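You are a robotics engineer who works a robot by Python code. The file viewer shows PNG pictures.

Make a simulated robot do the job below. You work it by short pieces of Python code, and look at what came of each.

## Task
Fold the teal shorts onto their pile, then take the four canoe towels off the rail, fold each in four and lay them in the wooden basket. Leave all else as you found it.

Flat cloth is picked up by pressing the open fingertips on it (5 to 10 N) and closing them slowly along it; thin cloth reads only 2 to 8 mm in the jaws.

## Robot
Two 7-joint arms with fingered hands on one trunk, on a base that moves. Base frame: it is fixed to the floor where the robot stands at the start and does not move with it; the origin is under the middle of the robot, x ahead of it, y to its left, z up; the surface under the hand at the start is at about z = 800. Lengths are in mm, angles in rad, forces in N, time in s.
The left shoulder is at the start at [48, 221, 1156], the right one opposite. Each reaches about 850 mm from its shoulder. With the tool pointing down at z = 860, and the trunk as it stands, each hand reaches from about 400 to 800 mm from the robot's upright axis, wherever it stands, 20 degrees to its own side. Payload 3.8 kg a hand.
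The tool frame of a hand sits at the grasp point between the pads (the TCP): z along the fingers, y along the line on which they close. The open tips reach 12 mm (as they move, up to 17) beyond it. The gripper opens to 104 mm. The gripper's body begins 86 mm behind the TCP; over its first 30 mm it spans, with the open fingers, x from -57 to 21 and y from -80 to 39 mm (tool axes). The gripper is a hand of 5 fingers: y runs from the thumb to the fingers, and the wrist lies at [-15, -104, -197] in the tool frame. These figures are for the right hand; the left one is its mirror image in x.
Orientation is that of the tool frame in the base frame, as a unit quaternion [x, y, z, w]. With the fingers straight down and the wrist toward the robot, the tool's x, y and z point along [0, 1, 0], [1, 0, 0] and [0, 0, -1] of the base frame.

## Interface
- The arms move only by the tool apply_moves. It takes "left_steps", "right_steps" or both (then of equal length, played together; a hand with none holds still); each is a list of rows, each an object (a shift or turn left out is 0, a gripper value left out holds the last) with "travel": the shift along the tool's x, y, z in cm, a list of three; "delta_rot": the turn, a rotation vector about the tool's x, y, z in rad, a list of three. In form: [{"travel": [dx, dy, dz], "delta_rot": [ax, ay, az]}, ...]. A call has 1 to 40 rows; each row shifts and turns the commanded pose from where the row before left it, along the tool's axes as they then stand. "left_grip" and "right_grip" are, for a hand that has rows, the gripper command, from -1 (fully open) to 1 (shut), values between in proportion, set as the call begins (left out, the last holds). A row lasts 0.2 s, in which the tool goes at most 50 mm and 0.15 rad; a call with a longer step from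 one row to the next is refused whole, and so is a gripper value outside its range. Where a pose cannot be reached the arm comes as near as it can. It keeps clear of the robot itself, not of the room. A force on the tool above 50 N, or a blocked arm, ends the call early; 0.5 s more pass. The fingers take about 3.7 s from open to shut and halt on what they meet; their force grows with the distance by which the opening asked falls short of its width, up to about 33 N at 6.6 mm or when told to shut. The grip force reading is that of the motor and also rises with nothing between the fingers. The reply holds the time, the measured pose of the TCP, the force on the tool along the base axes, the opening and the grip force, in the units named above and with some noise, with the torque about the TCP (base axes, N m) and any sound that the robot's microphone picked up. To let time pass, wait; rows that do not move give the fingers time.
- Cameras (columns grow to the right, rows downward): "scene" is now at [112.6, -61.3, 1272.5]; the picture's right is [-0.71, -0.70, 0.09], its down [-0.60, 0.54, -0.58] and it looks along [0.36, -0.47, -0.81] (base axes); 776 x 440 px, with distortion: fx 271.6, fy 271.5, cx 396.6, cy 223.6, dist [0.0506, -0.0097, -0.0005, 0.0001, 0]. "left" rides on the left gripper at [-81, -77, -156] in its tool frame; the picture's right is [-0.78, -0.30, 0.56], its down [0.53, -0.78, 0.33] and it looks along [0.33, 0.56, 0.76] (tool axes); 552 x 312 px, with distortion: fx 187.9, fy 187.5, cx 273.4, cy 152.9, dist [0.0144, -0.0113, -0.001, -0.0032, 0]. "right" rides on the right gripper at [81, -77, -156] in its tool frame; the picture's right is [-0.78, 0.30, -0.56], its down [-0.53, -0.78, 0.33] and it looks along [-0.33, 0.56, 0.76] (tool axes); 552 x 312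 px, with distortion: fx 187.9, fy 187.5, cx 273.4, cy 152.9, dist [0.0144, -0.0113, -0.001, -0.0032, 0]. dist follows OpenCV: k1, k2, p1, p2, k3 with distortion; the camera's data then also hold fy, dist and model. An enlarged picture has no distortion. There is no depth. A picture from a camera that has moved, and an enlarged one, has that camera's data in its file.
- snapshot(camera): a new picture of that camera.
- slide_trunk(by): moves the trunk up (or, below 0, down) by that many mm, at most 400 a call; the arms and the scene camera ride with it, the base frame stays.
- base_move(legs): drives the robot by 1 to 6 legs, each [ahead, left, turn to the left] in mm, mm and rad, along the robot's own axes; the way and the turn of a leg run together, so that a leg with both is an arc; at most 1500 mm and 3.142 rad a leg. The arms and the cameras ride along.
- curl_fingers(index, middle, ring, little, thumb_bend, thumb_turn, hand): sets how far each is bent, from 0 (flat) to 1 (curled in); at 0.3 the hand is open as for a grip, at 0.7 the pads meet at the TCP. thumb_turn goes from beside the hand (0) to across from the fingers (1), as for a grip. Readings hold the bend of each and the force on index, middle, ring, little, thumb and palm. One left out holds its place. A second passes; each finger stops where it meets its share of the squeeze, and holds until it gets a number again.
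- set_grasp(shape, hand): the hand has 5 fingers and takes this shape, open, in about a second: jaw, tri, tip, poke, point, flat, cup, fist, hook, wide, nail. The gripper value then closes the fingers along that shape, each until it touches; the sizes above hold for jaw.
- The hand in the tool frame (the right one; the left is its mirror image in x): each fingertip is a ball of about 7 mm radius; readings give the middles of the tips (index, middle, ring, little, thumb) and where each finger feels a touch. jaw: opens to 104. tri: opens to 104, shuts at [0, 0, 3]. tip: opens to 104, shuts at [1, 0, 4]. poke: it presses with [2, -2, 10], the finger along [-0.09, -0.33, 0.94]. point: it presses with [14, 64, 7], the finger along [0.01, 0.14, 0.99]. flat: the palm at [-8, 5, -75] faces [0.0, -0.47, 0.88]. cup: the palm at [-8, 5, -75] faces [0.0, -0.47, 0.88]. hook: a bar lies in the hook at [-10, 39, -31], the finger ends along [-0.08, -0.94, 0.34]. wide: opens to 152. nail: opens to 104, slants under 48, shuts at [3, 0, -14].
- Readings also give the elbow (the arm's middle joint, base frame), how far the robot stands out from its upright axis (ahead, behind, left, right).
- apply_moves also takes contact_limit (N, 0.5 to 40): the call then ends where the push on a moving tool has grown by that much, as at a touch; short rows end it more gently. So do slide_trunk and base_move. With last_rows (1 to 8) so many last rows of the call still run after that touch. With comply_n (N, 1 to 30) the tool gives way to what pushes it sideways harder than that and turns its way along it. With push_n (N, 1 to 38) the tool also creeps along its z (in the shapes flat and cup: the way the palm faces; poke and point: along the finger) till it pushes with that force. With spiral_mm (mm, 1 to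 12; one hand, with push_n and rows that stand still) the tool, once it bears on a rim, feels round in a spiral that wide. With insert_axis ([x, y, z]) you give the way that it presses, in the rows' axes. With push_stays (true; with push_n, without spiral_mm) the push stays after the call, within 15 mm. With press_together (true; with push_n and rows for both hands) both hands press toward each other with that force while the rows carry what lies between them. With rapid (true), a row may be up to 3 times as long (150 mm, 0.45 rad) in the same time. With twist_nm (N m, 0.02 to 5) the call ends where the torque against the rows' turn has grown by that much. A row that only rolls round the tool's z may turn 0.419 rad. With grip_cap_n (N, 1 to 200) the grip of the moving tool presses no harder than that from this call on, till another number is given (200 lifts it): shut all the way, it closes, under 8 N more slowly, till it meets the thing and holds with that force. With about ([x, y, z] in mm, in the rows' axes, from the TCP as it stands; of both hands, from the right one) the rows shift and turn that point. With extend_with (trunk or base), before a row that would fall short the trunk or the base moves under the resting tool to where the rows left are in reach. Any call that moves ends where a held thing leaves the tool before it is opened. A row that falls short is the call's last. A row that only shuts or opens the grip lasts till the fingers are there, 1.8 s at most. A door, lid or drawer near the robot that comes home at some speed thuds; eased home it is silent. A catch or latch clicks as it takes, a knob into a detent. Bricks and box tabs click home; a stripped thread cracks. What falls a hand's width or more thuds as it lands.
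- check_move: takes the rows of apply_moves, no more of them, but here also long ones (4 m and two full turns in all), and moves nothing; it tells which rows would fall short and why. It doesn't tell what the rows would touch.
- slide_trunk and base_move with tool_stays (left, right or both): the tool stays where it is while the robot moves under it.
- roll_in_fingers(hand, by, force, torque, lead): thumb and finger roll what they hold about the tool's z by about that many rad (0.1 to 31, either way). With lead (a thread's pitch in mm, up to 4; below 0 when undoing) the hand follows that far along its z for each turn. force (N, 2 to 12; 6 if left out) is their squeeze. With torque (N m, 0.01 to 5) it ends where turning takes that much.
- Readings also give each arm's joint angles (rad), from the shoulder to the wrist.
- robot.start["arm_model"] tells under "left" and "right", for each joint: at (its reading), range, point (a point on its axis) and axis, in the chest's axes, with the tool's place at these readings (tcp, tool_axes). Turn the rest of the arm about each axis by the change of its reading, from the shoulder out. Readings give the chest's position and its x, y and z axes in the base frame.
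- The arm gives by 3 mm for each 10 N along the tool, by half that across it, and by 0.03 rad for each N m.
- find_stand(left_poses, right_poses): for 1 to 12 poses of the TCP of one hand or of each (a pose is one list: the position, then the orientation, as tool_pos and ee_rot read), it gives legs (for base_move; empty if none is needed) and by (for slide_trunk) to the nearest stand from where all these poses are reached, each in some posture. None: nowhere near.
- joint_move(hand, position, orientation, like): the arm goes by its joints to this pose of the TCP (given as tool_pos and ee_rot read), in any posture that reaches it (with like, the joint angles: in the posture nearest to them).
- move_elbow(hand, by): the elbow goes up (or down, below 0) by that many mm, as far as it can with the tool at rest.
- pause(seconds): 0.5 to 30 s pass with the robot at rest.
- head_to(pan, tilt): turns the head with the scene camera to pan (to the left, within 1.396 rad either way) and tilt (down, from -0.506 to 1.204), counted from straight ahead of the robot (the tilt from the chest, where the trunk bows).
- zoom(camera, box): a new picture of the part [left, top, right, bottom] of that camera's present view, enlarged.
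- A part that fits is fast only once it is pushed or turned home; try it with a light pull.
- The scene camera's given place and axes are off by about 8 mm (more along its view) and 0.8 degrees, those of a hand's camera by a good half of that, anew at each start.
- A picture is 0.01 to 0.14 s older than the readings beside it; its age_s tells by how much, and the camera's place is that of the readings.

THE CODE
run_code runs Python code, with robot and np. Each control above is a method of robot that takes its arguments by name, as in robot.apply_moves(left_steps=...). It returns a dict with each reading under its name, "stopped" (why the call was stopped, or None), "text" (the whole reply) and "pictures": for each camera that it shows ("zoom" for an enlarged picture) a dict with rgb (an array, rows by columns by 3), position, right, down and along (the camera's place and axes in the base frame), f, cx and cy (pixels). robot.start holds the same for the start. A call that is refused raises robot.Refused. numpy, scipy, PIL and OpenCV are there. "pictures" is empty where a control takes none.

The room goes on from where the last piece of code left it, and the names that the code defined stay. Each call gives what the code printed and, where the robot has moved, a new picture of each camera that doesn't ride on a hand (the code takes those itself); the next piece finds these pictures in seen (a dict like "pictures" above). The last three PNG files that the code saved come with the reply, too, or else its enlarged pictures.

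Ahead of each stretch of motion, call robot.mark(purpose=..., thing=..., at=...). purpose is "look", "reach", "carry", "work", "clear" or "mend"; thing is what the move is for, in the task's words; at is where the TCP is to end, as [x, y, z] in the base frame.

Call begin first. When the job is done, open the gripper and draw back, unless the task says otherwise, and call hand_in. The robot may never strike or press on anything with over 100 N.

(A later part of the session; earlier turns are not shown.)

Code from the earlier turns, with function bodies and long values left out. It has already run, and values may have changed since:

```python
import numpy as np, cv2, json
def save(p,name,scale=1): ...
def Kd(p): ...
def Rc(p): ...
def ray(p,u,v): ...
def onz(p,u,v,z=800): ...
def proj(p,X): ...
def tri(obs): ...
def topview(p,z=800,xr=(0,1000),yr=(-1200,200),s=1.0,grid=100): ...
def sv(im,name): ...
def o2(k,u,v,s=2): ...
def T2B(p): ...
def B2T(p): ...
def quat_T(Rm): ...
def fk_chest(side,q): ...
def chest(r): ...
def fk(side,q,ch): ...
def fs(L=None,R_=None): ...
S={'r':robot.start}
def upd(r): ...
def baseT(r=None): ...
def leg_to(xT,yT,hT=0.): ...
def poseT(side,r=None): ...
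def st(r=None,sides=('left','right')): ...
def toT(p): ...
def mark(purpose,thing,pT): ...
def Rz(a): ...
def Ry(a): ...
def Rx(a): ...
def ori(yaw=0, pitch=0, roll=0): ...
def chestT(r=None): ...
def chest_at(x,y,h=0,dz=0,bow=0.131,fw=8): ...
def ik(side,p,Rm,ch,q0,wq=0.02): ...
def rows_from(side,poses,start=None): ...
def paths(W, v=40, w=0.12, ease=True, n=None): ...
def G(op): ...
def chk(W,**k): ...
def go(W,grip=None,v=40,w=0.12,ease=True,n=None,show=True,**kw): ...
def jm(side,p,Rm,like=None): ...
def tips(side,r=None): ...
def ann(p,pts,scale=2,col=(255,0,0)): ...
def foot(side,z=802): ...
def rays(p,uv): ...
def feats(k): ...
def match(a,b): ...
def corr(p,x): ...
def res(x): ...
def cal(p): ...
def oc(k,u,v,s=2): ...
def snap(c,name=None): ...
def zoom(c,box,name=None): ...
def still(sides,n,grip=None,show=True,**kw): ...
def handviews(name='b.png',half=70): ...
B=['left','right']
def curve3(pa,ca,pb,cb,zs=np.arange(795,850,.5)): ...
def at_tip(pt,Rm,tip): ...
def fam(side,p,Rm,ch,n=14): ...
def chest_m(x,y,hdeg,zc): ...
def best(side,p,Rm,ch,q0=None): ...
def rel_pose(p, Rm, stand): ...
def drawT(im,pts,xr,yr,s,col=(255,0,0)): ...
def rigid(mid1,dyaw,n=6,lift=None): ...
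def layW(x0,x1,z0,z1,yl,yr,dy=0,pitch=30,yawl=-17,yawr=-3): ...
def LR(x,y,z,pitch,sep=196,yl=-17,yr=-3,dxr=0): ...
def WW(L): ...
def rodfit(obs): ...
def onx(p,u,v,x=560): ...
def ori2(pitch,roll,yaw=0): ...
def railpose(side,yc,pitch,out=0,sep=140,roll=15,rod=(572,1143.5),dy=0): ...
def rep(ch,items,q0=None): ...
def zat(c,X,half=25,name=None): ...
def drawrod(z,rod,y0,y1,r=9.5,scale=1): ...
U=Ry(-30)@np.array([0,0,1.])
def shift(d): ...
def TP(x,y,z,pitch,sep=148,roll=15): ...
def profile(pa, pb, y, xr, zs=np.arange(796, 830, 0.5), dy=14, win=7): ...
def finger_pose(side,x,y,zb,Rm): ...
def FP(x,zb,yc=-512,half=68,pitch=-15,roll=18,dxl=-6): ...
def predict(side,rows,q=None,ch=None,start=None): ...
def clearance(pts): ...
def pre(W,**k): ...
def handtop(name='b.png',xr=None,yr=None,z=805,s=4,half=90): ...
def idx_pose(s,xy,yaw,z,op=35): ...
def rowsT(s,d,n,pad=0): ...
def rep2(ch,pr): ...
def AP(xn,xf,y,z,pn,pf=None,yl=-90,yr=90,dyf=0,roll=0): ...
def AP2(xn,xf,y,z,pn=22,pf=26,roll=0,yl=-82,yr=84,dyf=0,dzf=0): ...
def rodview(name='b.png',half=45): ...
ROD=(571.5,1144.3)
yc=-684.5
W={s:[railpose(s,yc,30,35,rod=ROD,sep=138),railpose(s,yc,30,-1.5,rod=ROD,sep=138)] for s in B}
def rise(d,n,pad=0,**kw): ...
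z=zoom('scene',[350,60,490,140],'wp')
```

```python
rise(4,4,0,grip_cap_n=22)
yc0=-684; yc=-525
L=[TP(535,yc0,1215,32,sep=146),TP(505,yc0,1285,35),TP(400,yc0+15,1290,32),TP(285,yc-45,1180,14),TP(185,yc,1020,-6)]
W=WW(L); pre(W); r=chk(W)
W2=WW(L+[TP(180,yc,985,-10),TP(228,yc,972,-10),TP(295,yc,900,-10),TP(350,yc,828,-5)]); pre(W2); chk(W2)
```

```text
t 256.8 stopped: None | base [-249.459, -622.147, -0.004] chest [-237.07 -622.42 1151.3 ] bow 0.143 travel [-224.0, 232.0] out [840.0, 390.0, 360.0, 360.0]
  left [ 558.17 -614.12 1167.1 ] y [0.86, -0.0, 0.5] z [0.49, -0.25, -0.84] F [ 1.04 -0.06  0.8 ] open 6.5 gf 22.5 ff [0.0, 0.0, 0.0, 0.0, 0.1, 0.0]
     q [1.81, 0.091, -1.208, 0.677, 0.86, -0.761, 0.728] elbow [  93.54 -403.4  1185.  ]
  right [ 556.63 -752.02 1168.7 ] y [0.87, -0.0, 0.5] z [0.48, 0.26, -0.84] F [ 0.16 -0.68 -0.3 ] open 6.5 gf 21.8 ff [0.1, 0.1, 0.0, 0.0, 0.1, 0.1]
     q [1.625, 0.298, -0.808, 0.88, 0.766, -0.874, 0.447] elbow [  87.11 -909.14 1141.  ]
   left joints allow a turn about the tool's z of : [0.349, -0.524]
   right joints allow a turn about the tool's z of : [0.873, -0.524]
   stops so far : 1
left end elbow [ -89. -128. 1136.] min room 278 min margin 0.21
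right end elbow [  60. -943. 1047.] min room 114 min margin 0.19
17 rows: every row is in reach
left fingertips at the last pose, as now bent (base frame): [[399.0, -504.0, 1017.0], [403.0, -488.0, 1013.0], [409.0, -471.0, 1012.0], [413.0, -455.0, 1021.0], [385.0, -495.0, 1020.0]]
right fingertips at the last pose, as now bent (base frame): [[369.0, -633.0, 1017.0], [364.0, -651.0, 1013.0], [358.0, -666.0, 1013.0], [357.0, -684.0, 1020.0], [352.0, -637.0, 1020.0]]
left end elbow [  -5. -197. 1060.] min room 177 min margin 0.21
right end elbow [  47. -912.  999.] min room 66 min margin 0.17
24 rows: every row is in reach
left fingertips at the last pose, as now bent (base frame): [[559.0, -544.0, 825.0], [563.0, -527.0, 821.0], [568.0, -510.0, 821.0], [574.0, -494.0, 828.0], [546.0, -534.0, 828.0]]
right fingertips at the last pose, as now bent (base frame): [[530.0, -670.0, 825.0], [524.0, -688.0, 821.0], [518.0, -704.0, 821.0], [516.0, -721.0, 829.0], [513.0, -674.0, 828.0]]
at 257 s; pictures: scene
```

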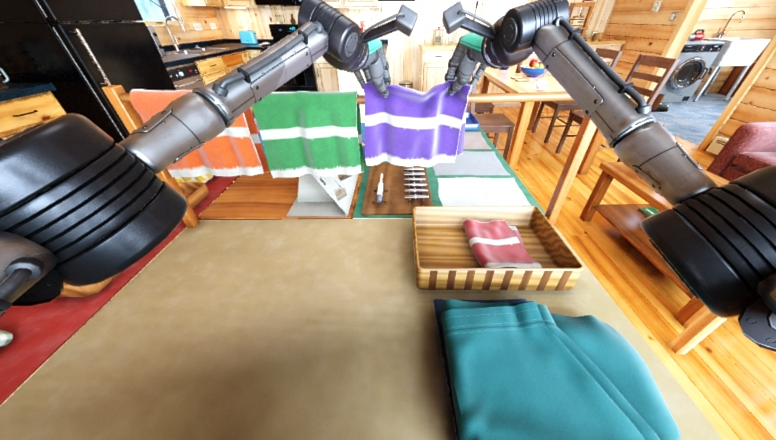

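```python
mark('carry','purple canoe towel: off the rail to the table',L[-1][1][0])
go(W,v=36)
z=zoom('scene',[230,220,510,440],'w'); save(z,'a.png',2)
handviews('b.png',half=140)
```

```text
t 261.5 stopped: None | base [-249.459, -622.147, -0.004] chest [-237.33 -622.18 1151.7 ] bow 0.142 travel [-224.0, 232.0] out [490.0, 390.0, 570.0, 390.0]
  left [ 184.03 -450.67 1020.5 ] y [0.99, -0.0, -0.11] z [-0.1, -0.26, -0.96] F [-0.13 -0.34 -0.1 ] open 3.4 gf 21.9 ff [0.0, 0.0, 0.0, 0.1, 0.1, 0.0]
     q [1.501, 1.292, -1.101, 2.311, 1.361, -1.323, 1.126] elbow [ -90.9  -128.26 1136.8 ]
  right [ 183.83 -598.63 1019.5 ] y [0.99, -0.0, -0.11] z [-0.11, 0.26, -0.96] F [ 0.19 -0.37 -0.4 ] open 1.1 gf 22.0 ff [0.1, 0.0, 0.1, 0.0, 0.1, 0.1]
     q [1.3, 0.44, -0.967, 2.122, 0.895, -1.806, 1.419] elbow [  59.67 -946.29 1052.1 ]
   left joints allow a turn about the tool's z of : [3.84, -2.443]
   right joints allow a turn about the tool's z of : [2.269, -4.014]
   stops so far : 1
at 263 s; pictures: scene, a.png, b.png
```

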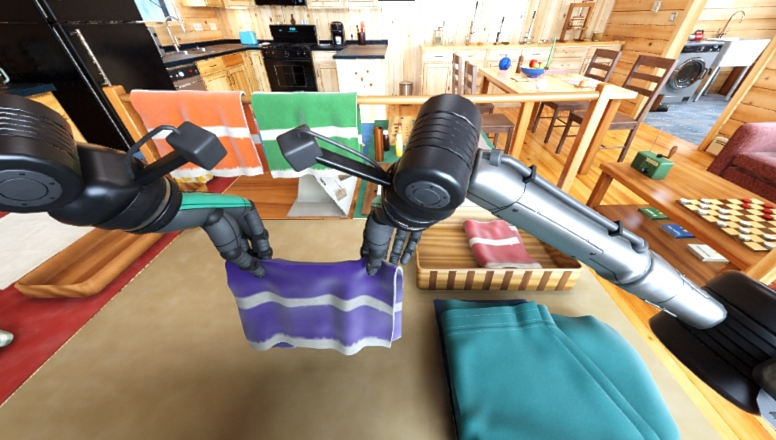

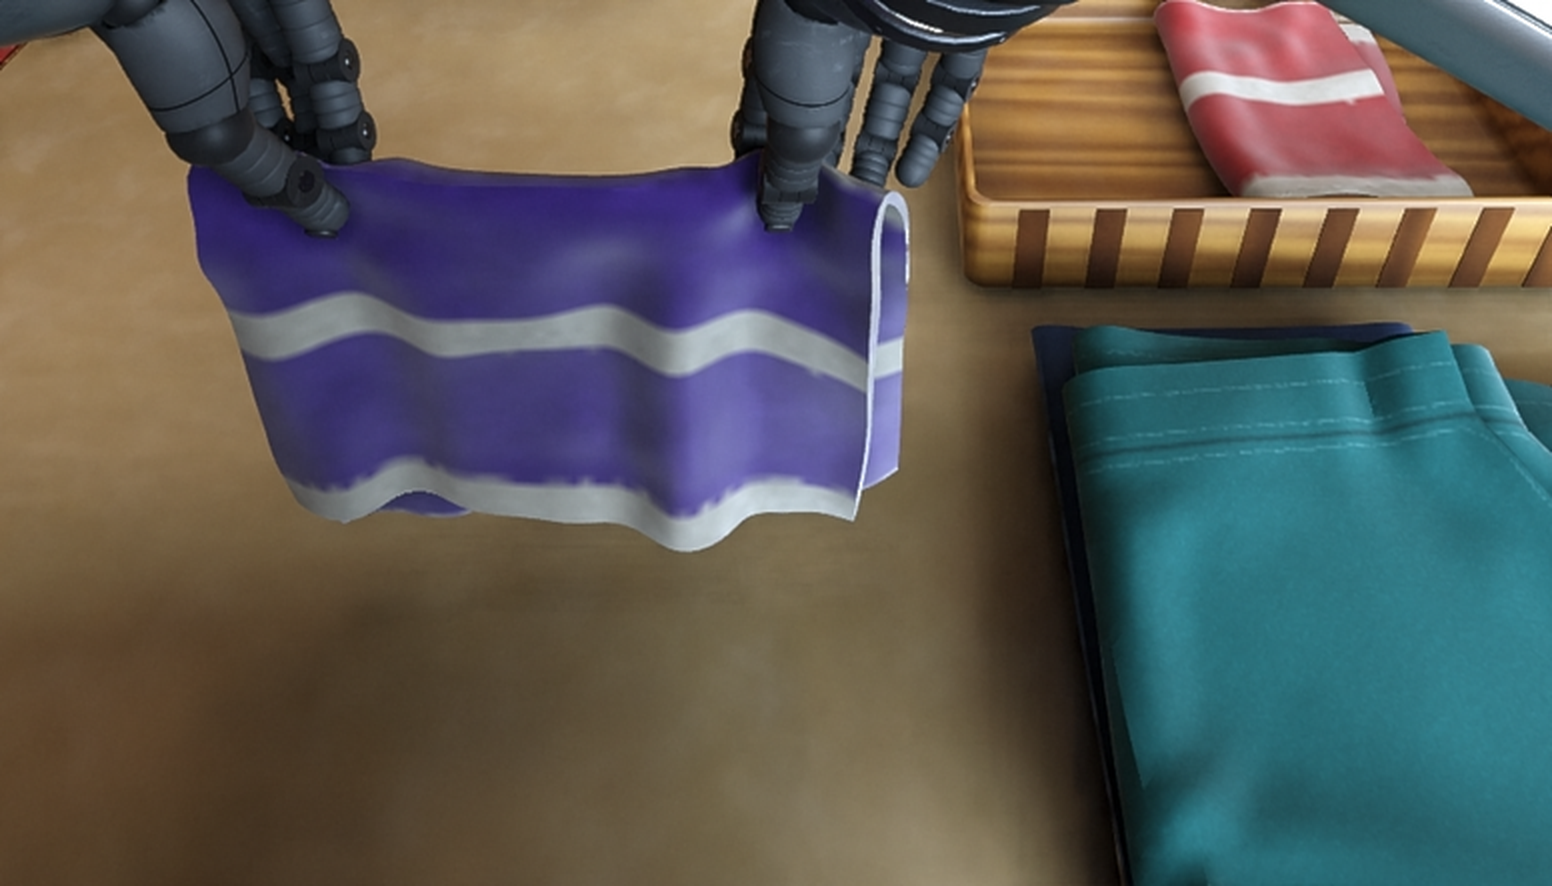

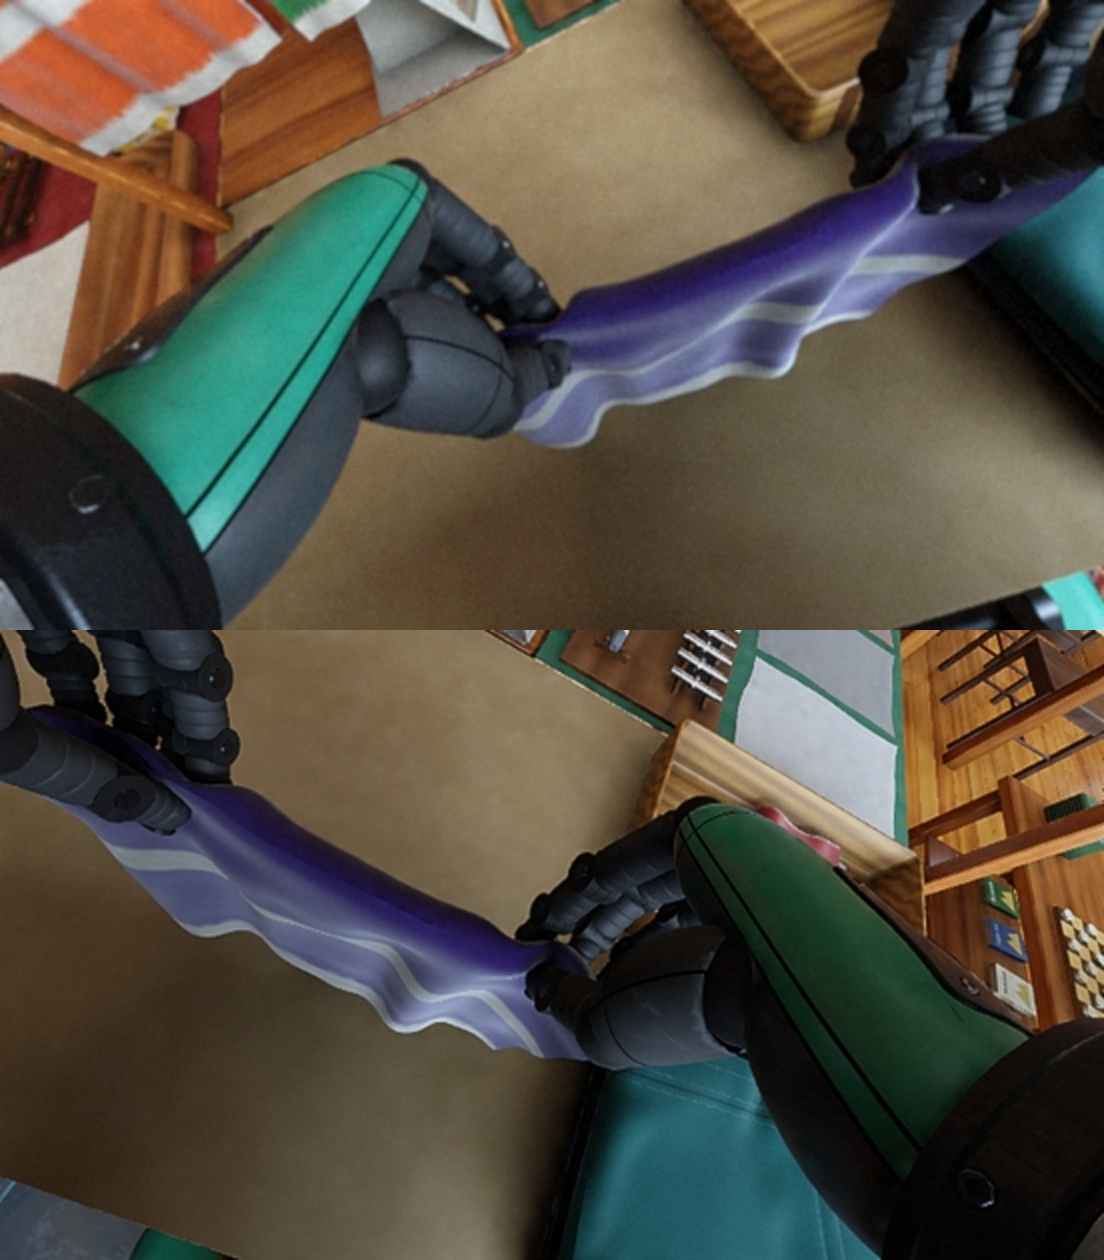

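```python
for x_ in (170,185,200,215): print(x_,onx(*oc('w',855,519),x_).round(0),onx(*oc('w',897,470),x_).round(0),onx(*oc('w',440,515),x_).round(0))
L=[TP(180,yc,985,-12),TP(228,yc,970,-12),TP(292,yc,905,-10),TP(348,yc,828,-5)]
W=WW(L)
mark('work','purple canoe towel: first fold, lay it on the table',L[-1][1][0])
go(W,v=22)
z=zoom('scene',[230,200,510,420],'w'); save(z,'a.png',2)
handviews('b.png',half=140)
```

```text
170 [ 170. -619.  837.] [ 170. -637.  873.] [ 170. -446.  844.]
185 [ 185. -619.  810.] [ 185. -637.  849.] [ 185. -435.  818.]
200 [ 200. -618.  782.] [ 200. -638.  824.] [ 200. -424.  791.]
215 [ 215. -617.  755.] [ 215. -638.  799.] [ 215. -413.  764.]
t 265.9 stopped: None | base [-249.459, -622.147, -0.004] chest [-236.97 -622.4  1150.4 ] bow 0.144 travel [-224.0, 232.0] out [650.0, 390.0, 500.0, 370.0]
  left [ 348.59 -451.6   827.7 ] y [1.0, -0.0, -0.09] z [-0.09, -0.26, -0.96] F [ 0.07 -0.29  0.4 ] open 3.4 gf 22.0 ff [0.1, 0.0, 0.0, 0.0, 0.0, 0.1]
     q [1.302, 0.881, -1.37, 1.602, 1.065, -0.892, 0.908] elbow [  -3.43 -195.04 1067.  ]
  right [ 349.47 -598.9   829.6 ] y [1.0, 0.01, -0.08] z [-0.08, 0.26, -0.96] F [-0.12  0.07  0.  ] open 1.1 gf 22.0 ff [0.0, 0.1, 0.1, 0.0, 0.0, 0.0]
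     q [1.141, 0.339, -1.138, 1.435, 0.665, -1.171, 1.084] elbow [  47.39 -915.38 1000.9 ]
   left joints allow a turn about the tool's z of : [1.745, -2.094]
   right joints allow a turn about the tool's z of : [1.396, -1.745]
   stops so far : 1
at 266 s; pictures: scene, a.png, b.png
```

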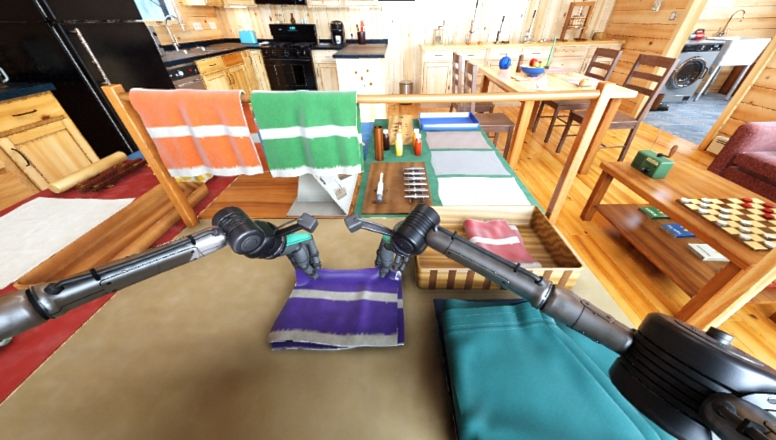

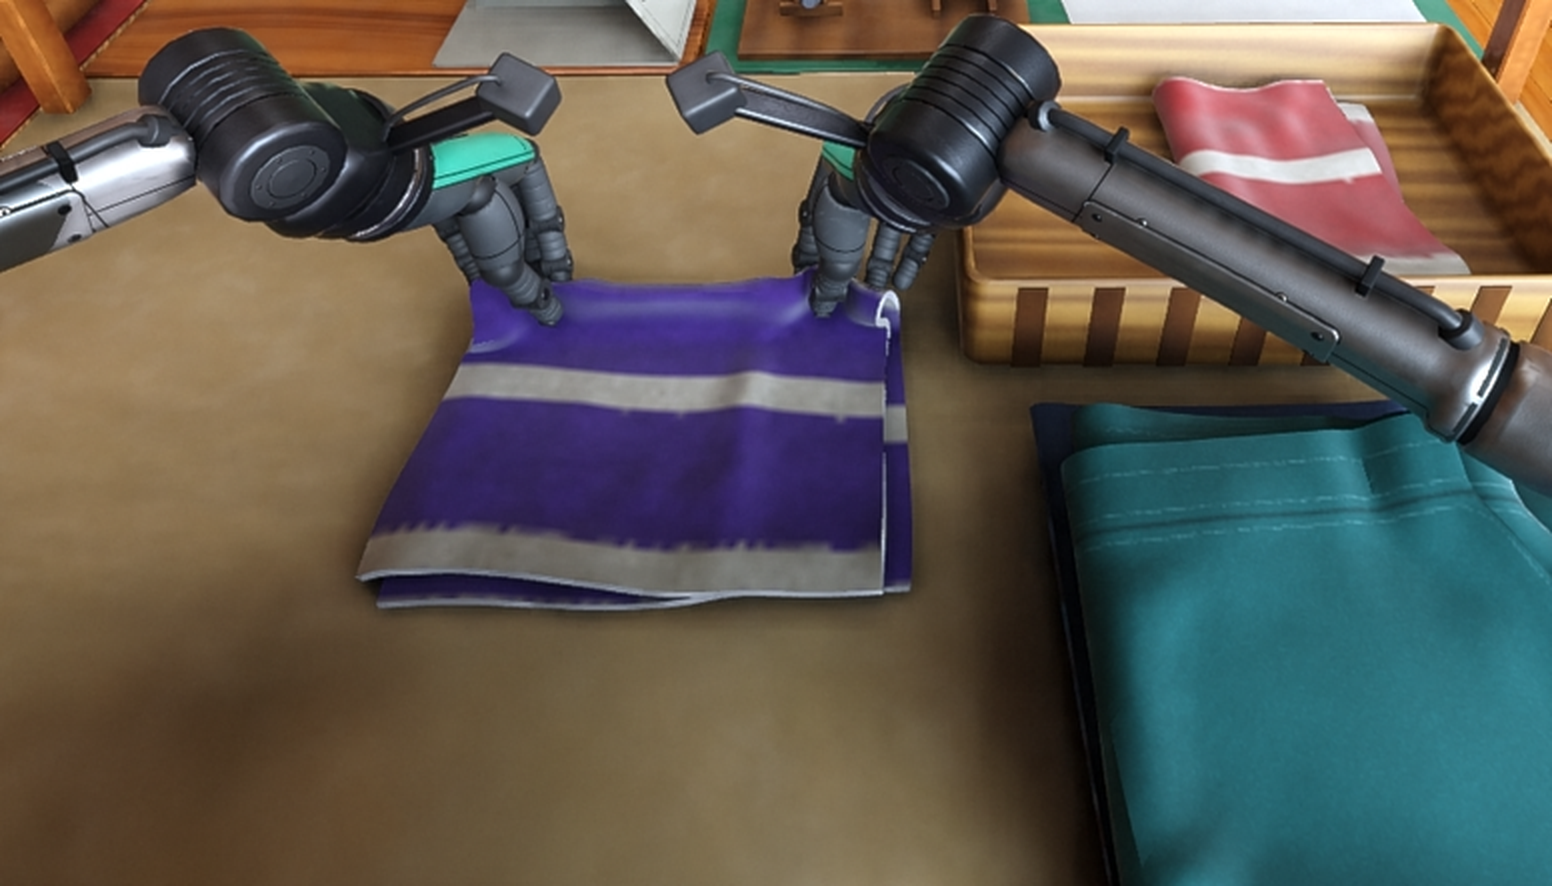

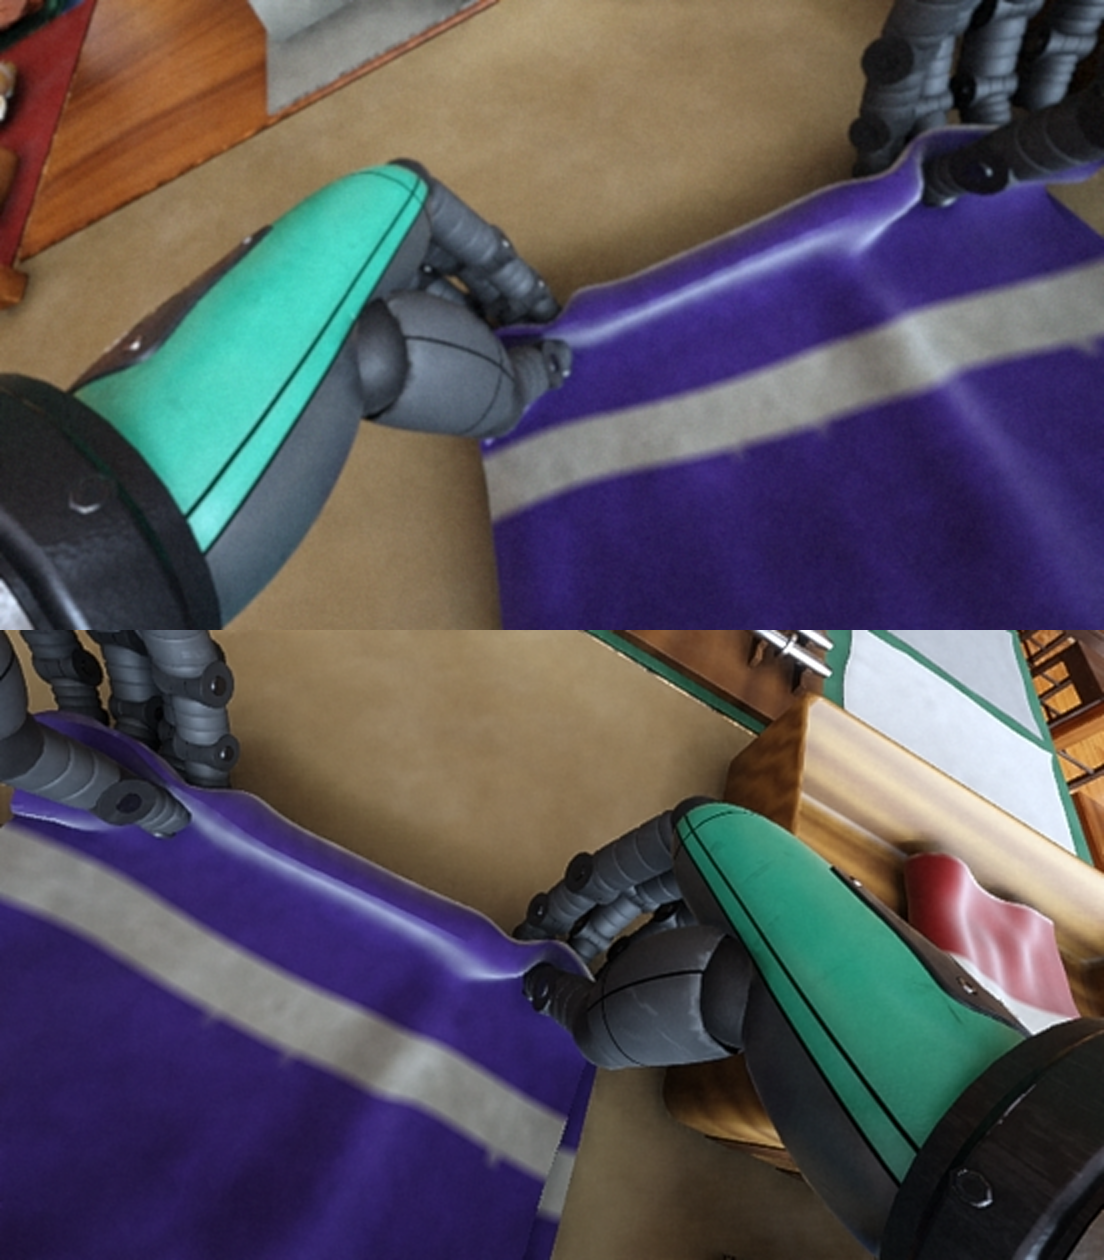

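```python
print([onz(*oc('w',u,v),zz).round(0) for u,v,zz in ((357,577,812),(378,606,803),(883,595,808),(910,590,803),(472,283,830),(890,295,830))])
pl,Rl=poseT('left'); pr,Rr=poseT('right')
mark('clear','purple canoe towel',pr+[6,0,40])
go(WW([((pl+[7,0,6],Rl),(pr+[7,0,5],Rr))]),grip=G(44),n=5,ease=False,show=False)
W=WW([((pl+[5,4,38],Rl),(pr+[7,0,36],Rr)),(([262,-425,872],ori(-60,3,-5)),([345,-590,872],ori(62,3,5)))])
pre(W); chk(W)
mark('reach','purple canoe towel: centre line',[335,-525,825])
go(W,grip=G(60),v=36,w=0.14)
z=zoom('scene',[230,200,510,420],'w'); save(z,'a.png',2)
sv(topview(z,z=808,xr=(100,450),yr=(-720,-340),s=2.5,grid=50),'c.png')
ims=[]
for s,c in (('left',[270,-450,805]),('right',[290,-590,805])):
    zz=zat(s,c,150); ims.append(topview(zz,z=808,xr=(140,420),yr=(c[1]-110,c[1]+110),s=3,grid=50))
sv(np.hstack(ims),'b.png')
```

```text
[array([ 196., -392.,  812.]), array([ 187., -402.,  803.]), array([ 186., -632.,  808.]), array([ 191., -644.,  803.]), array([ 361., -402.,  830.]), array([ 348., -637.,  830.])]
left end elbow [ -69. -143. 1091.] min room 207 min margin 0.69
right end elbow [  58. -929. 1031.] min room 80 min margin 0.73
12 rows: every row is in reach
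left fingertips at the last pose, as now bent (base frame): [[476.0, -517.0, 871.0], [492.0, -512.0, 871.0], [508.0, -507.0, 874.0], [522.0, -505.0, 888.0], [464.0, -459.0, 866.0]]
right fingertips at the last pose, as now bent (base frame): [[531.0, -641.0, 870.0], [544.0, -652.0, 870.0], [557.0, -663.0, 875.0], [569.0, -673.0, 887.0], [497.0, -689.0, 866.0]]
t 270.1 stopped: None | base [-249.459, -622.147, -0.004] chest [-236.97 -622.4  1150.8 ] bow 0.143 travel [-224.0, 232.0] out [660.0, 390.0, 550.0, 380.0]
  left [ 262.2  -425.76  872.  ] y [0.5, -0.86, 0.1] z [0.05, -0.09, -0.99] F [ 0.02 -0.1   0.  ] open 58.1 gf 0.1 ff [0.0, 0.0, 0.0, 0.1, 0.1, 0.1]
     q [1.244, 1.175, -1.264, 1.822, 1.745, -0.822, -0.578] elbow [ -69.18 -142.47 1091.1 ]
  right [ 345.44 -589.16  871.9 ] y [0.47, 0.88, 0.1] z [0.06, 0.08, -0.99] F [ 0.26 -0.25 -0.2 ] open 58.9 gf 0.1 ff [0.0, 0.0, 0.0, 0.0, 0.0, 0.0]
     q [1.253, 0.384, -1.141, 1.339, 1.293, -0.972, -0.3] elbow [  58.82 -928.21 1032.1 ]
   left joints allow a turn about the tool's z of : [2.618, -3.142]
   right joints allow a turn about the tool's z of : [2.618, -0.873]
   stops so far : 1
at 270 s; pictures: scene, a.png, c.png, b.png
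```

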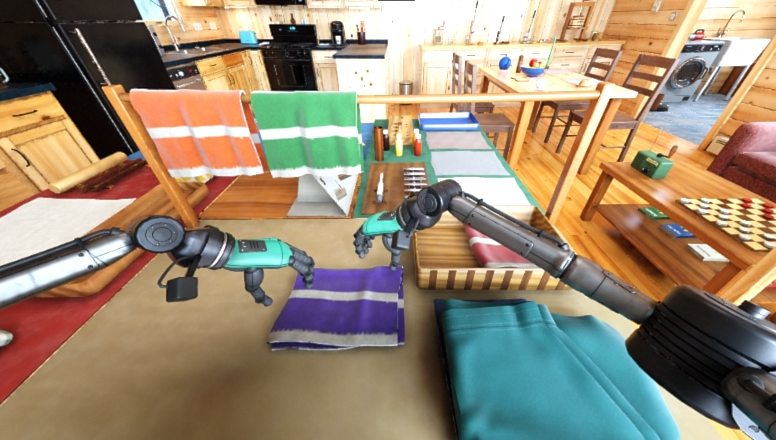

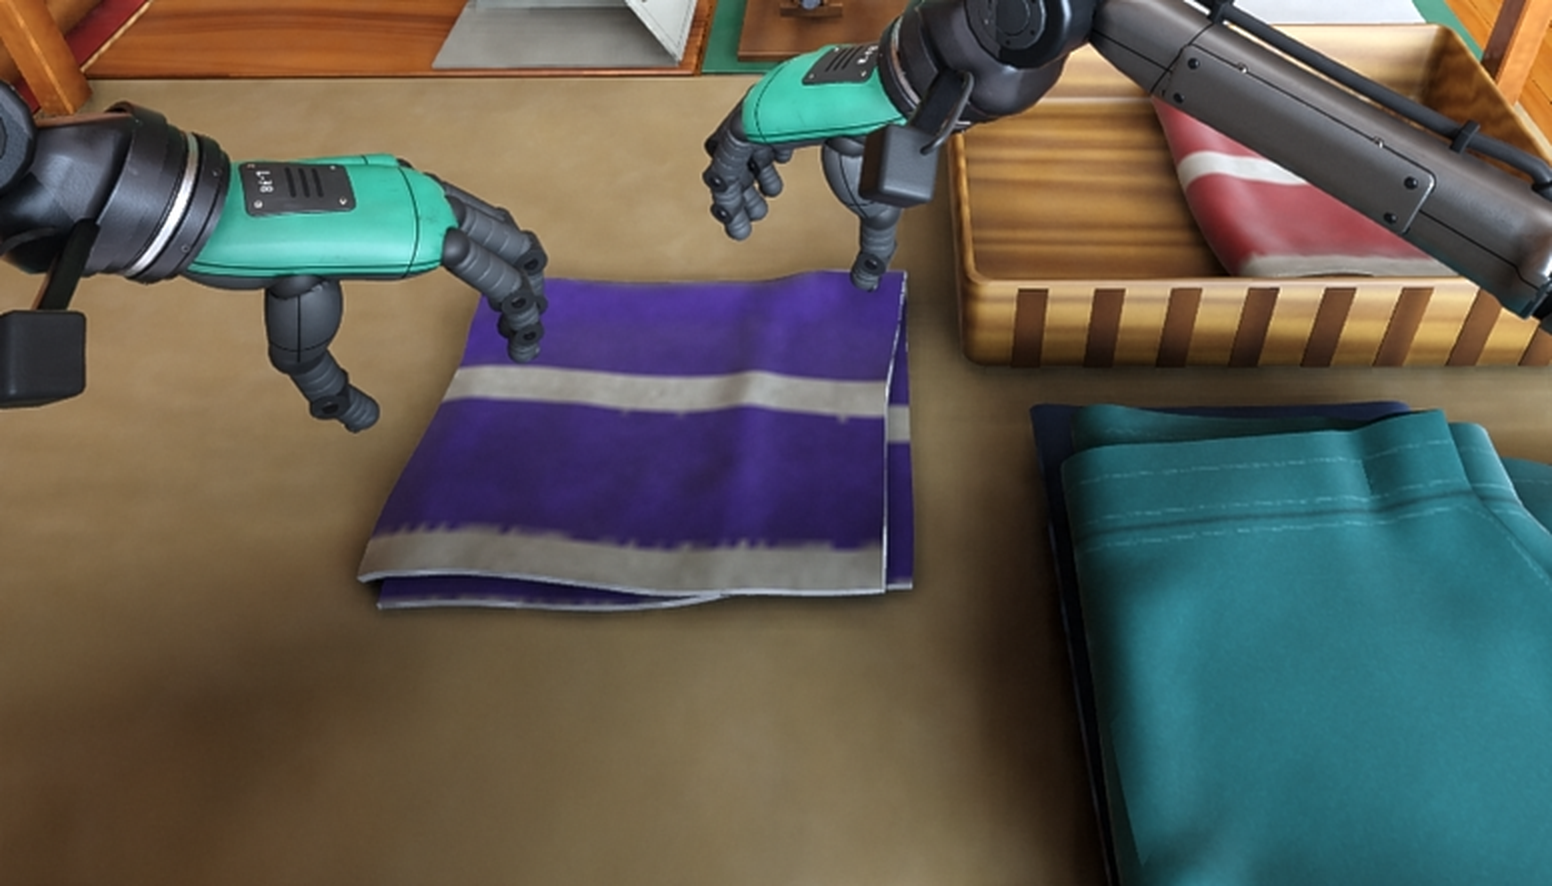

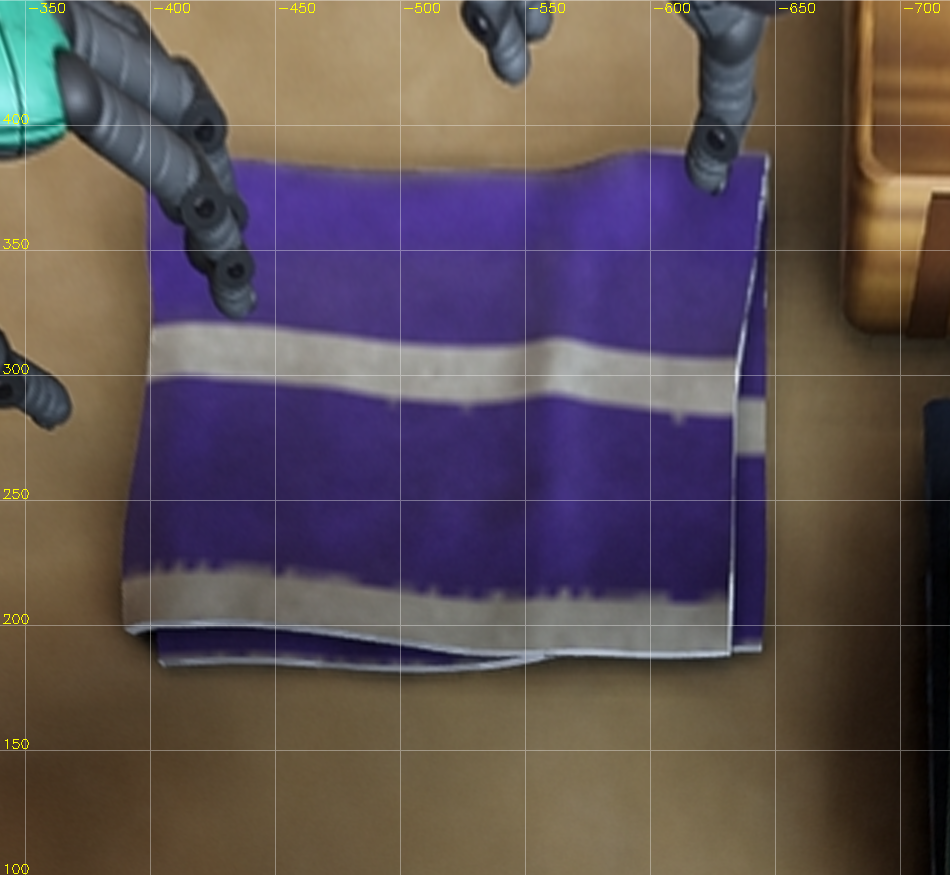

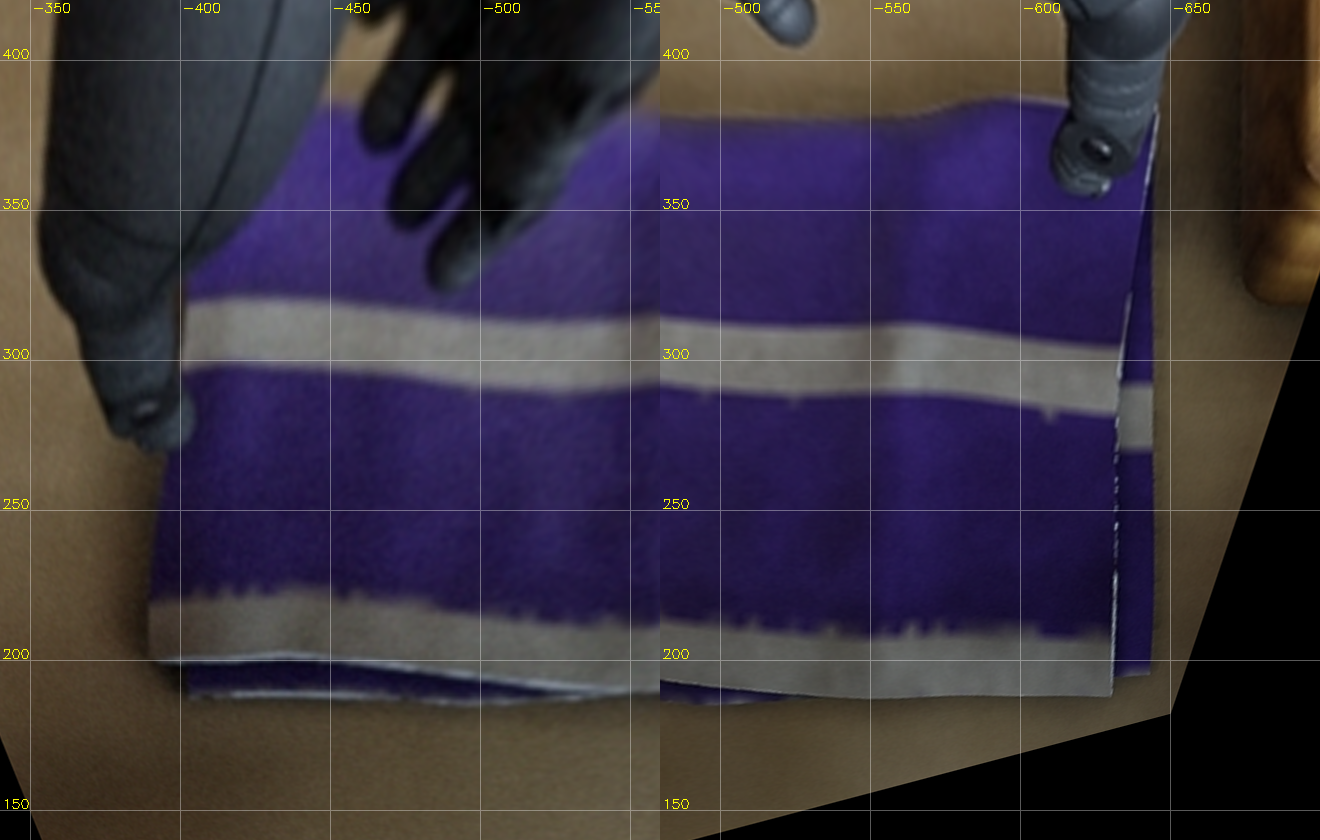

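```python
RN=ori(-87,5)@Rx(-1); RF=ori(86,6)@Rx(-1)
W={'left':[([224,-505,848],RN),([220,-521.5,824],RN)],
   'right':[([344,-535,850],RF),([343,-526,826],RF)]}
pre(W); r=chk(W)
assert 'every row is in reach' in r['text']
mark('reach','purple canoe towel: centre line',W['right'][-1][0])
go(W,grip=G(60),v=30,show=False)
still(B,7,push_n=8,grip_cap_n=20)
print(tips('left').round(0),tips('right').round(0))
z=zoom('scene',[230,200,510,420],'w'); save(z,'a.png',2)
```

```text
left end elbow [ -20. -183. 1060.] min room 174 min margin 0.66
right end elbow [  74. -841. 1035.] min room 100 min margin 0.49
6 rows: every row is in reach
left fingertips at the last pose, as now bent (base frame): [[397.0, -606.0, 820.0], [414.0, -610.0, 822.0], [430.0, -612.0, 826.0], [443.0, -618.0, 841.0], [417.0, -534.0, 821.0]]
right fingertips at the last pose, as now bent (base frame): [[534.0, -568.0, 822.0], [550.0, -573.0, 824.0], [566.0, -578.0, 829.0], [579.0, -579.0, 843.0], [517.0, -641.0, 822.0]]
t 273.8 stopped: None | base [-249.557, -622.17, -0.004] chest [-239.18 -622.61 1151.  ] bow 0.141 travel [-224.0, 232.0] out [650.0, 390.0, 510.0, 350.0]
  left [ 219.8  -521.68  814.4 ] y [0.05, -1.0, 0.02] z [0.09, -0.02, -1.0] F [-0.21  0.46  8.3 ] open 61.9 gf 0.1 ff [0.0, 0.0, 0.0, 0.0, 0.1, 0.0]
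     q [1.187, 0.925, -1.319, 1.801, 1.653, -0.92, -0.86] elbow [ -21.1  -185.84 1052.  ]
  right [ 343.47 -526.04  814.4 ] y [0.07, 1.0, 0.02] z [0.1, 0.01, -0.99] F [-1.64 -0.9   7.5 ] open 59.3 gf 0.0 ff [0.0, 0.0, 0.0, 0.1, 0.0, 0.0]
     q [1.267, 0.056, -1.157, 0.876, 1.438, -1.037, -0.929] elbow [  71.14 -832.77 1029.8 ]
   left_mean force : [0.01, 0.27, 4.29]
   right_mean force : [-0.65, -0.42, 3.75]
   left joints allow a turn about the tool's z of : [1.745, -3.142]
   right joints allow a turn about the tool's z of : [1.745, -0.349]
   stops so far : 1
[[ 216. -560.  811.]
 [ 233. -558.  812.]
 [ 249. -557.  817.]
 [ 263. -559.  831.]
 [ 218. -484.  812.]] [[ 341. -488.  811.]
 [ 357. -490.  813.]
 [ 373. -491.  818.]
 [ 387. -489.  832.]
 [ 341. -563.  811.]]
at 274 s; pictures: scene, a.png
```

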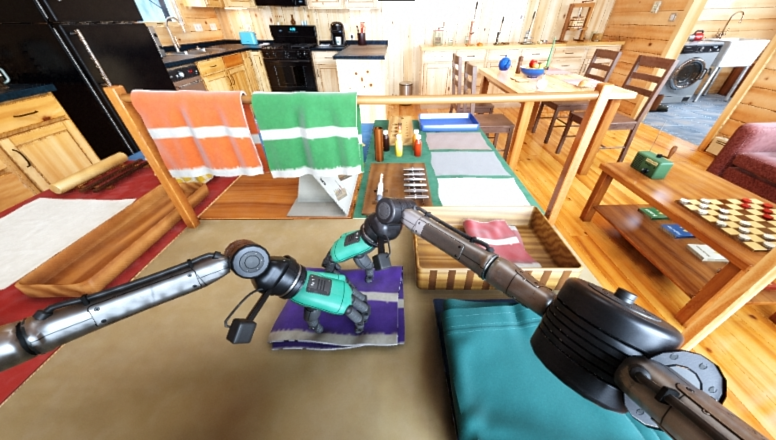

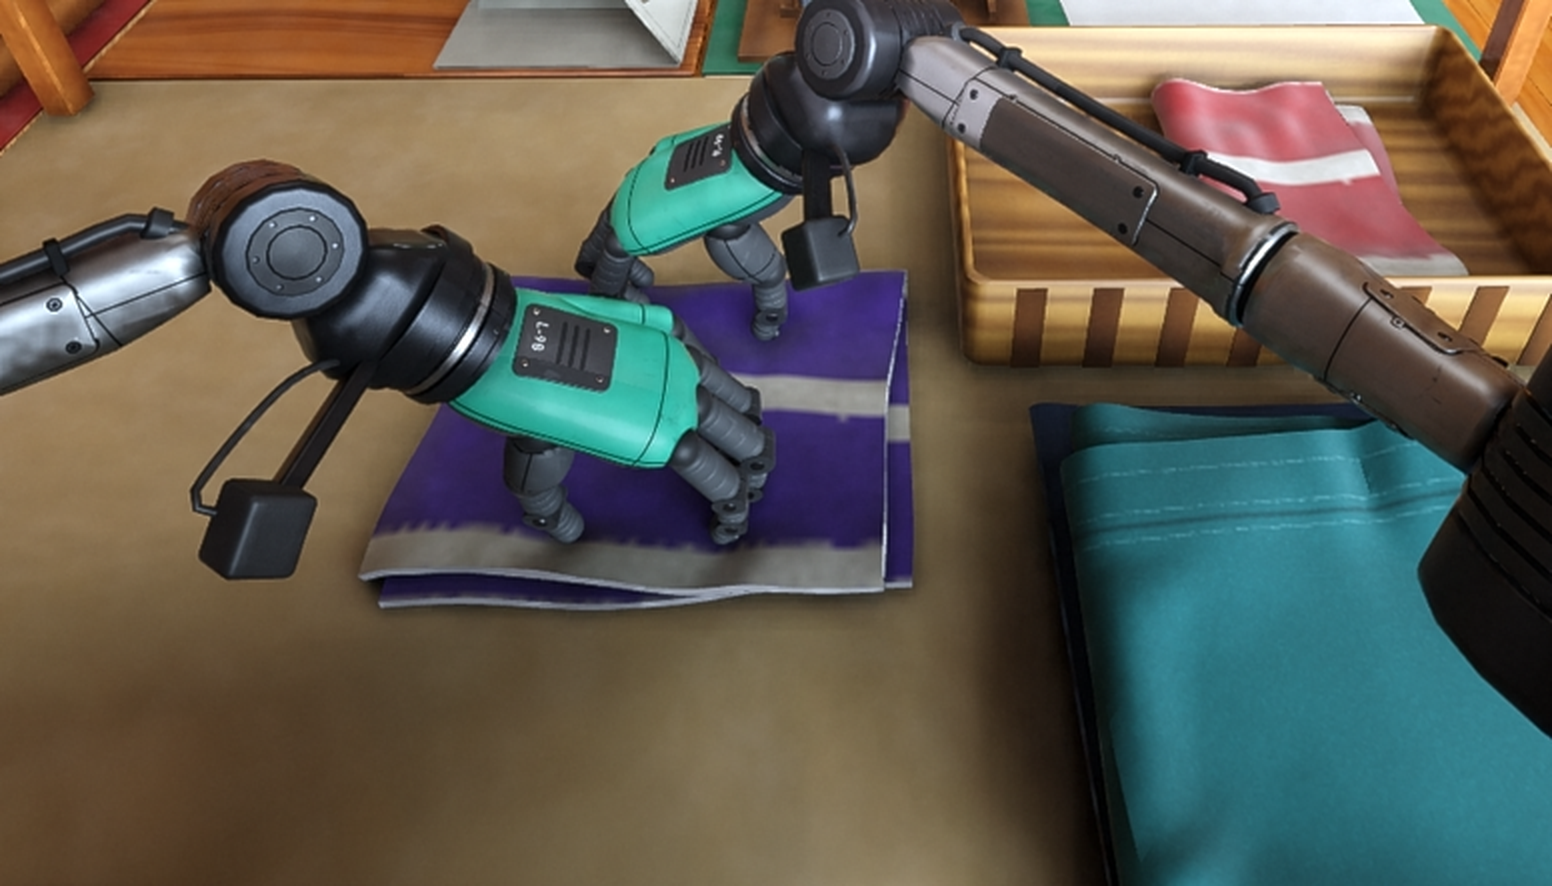

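```python
still(B,13,grip=1.0,push_n=8,show=False)
print(np.array(S['r']['left_fingertips'])[[0,1,4]],np.array(S['r']['right_fingertips'])[[0,1,4]],S['r']['left_gripper_force'],S['r']['right_gripper_force'])
pl,_=poseT('left'); pr,_=poseT('right')
BST=(-257,-820,6)
cp=[rel_pose(p,Rm,BST) for p,Rm in AP2(315,437,-860,1018,18,22,-5)]
W=WW([((pl+[0,0,45],RN),(pr+[-1,0,45],RF)),(([235,-535,950],ori(-87,9)),([357,-537,950],ori(84,11))),(cp[0],cp[1])])
print(cp[0][0],cp[1][0]); pre(W); r=chk(W)
assert 'every row is in reach' in r['text']
mark('work','purple canoe towel: cross fold',W['right'][-1][0])
go(W,v=34)
z=zoom('scene',[330,130,610,350],'w'); save(z,'a.png',2)
handviews('b.png',half=130)
```

```text
[[ -1.9   5.9   4. ]
 [  8.2   3.    4.9]
 [  2.3 -14.    3.1]] [[  5.7   0.2   2.3]
 [-11.1  -1.    3.6]
 [  1.4 -19.9   2.8]] 19.9 19.4
[ 315.08 -731.62 1019.03] [ 437.79 -729.05 1017.62]
left end elbow [  87. -340. 1119.] min room 183 min margin 0.62
right end elbow [  73. -946. 1115.] min room 102 min margin 0.48
11 rows: every row is in reach
left fingertips at the last pose, as now bent (base frame): [[455.0, -803.0, 1009.0], [466.0, -802.0, 1011.0], [483.0, -803.0, 1020.0], [494.0, -804.0, 1037.0], [462.0, -784.0, 1009.0]]
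right fingertips at the last pose, as now bent (base frame): [[573.0, -822.0, 1006.0], [587.0, -830.0, 1012.0], [601.0, -834.0, 1022.0], [610.0, -836.0, 1038.0], [569.0, -842.0, 1009.0]]
t 282.4 stopped: None | base [-249.579, -622.072, -0.004] chest [-237.37 -621.57 1152.1 ] bow 0.142 travel [-224.0, 232.0] out [740.0, 390.0, 360.0, 400.0]
  left [ 317.08 -730.07 1012.7 ] y [0.03, -0.99, 0.12] z [0.29, -0.11, -0.95] F [ 0.39  0.09 -0.3 ] open 0.0 gf 20.7 ff [0.0, 0.0, 0.0, 0.0, 0.0, 0.0]
     q [1.571, 0.305, -1.246, 1.407, 1.52, -1.016, -0.583] elbow [  87.96 -341.13 1115.  ]
  right [ 439.99 -729.47 1011.9 ] y [0.2, 0.98, -0.04] z [0.37, -0.12, -0.92] F [-0.41  0.01 -0.1 ] open 0.0 gf 20.0 ff [0.0, 0.0, 0.0, 0.0, 0.0, 0.0]
     q [1.531, 0.442, -1.025, 1.079, 1.424, -1.23, -0.986] elbow [  74.23 -946.17 1112.1 ]
   left joints allow a turn about the tool's z of : [1.047, -3.142]
   right joints allow a turn about the tool's z of : [0.873, -0.524]
   stops so far : 1
at 283 s; pictures: scene, a.png, b.png
```

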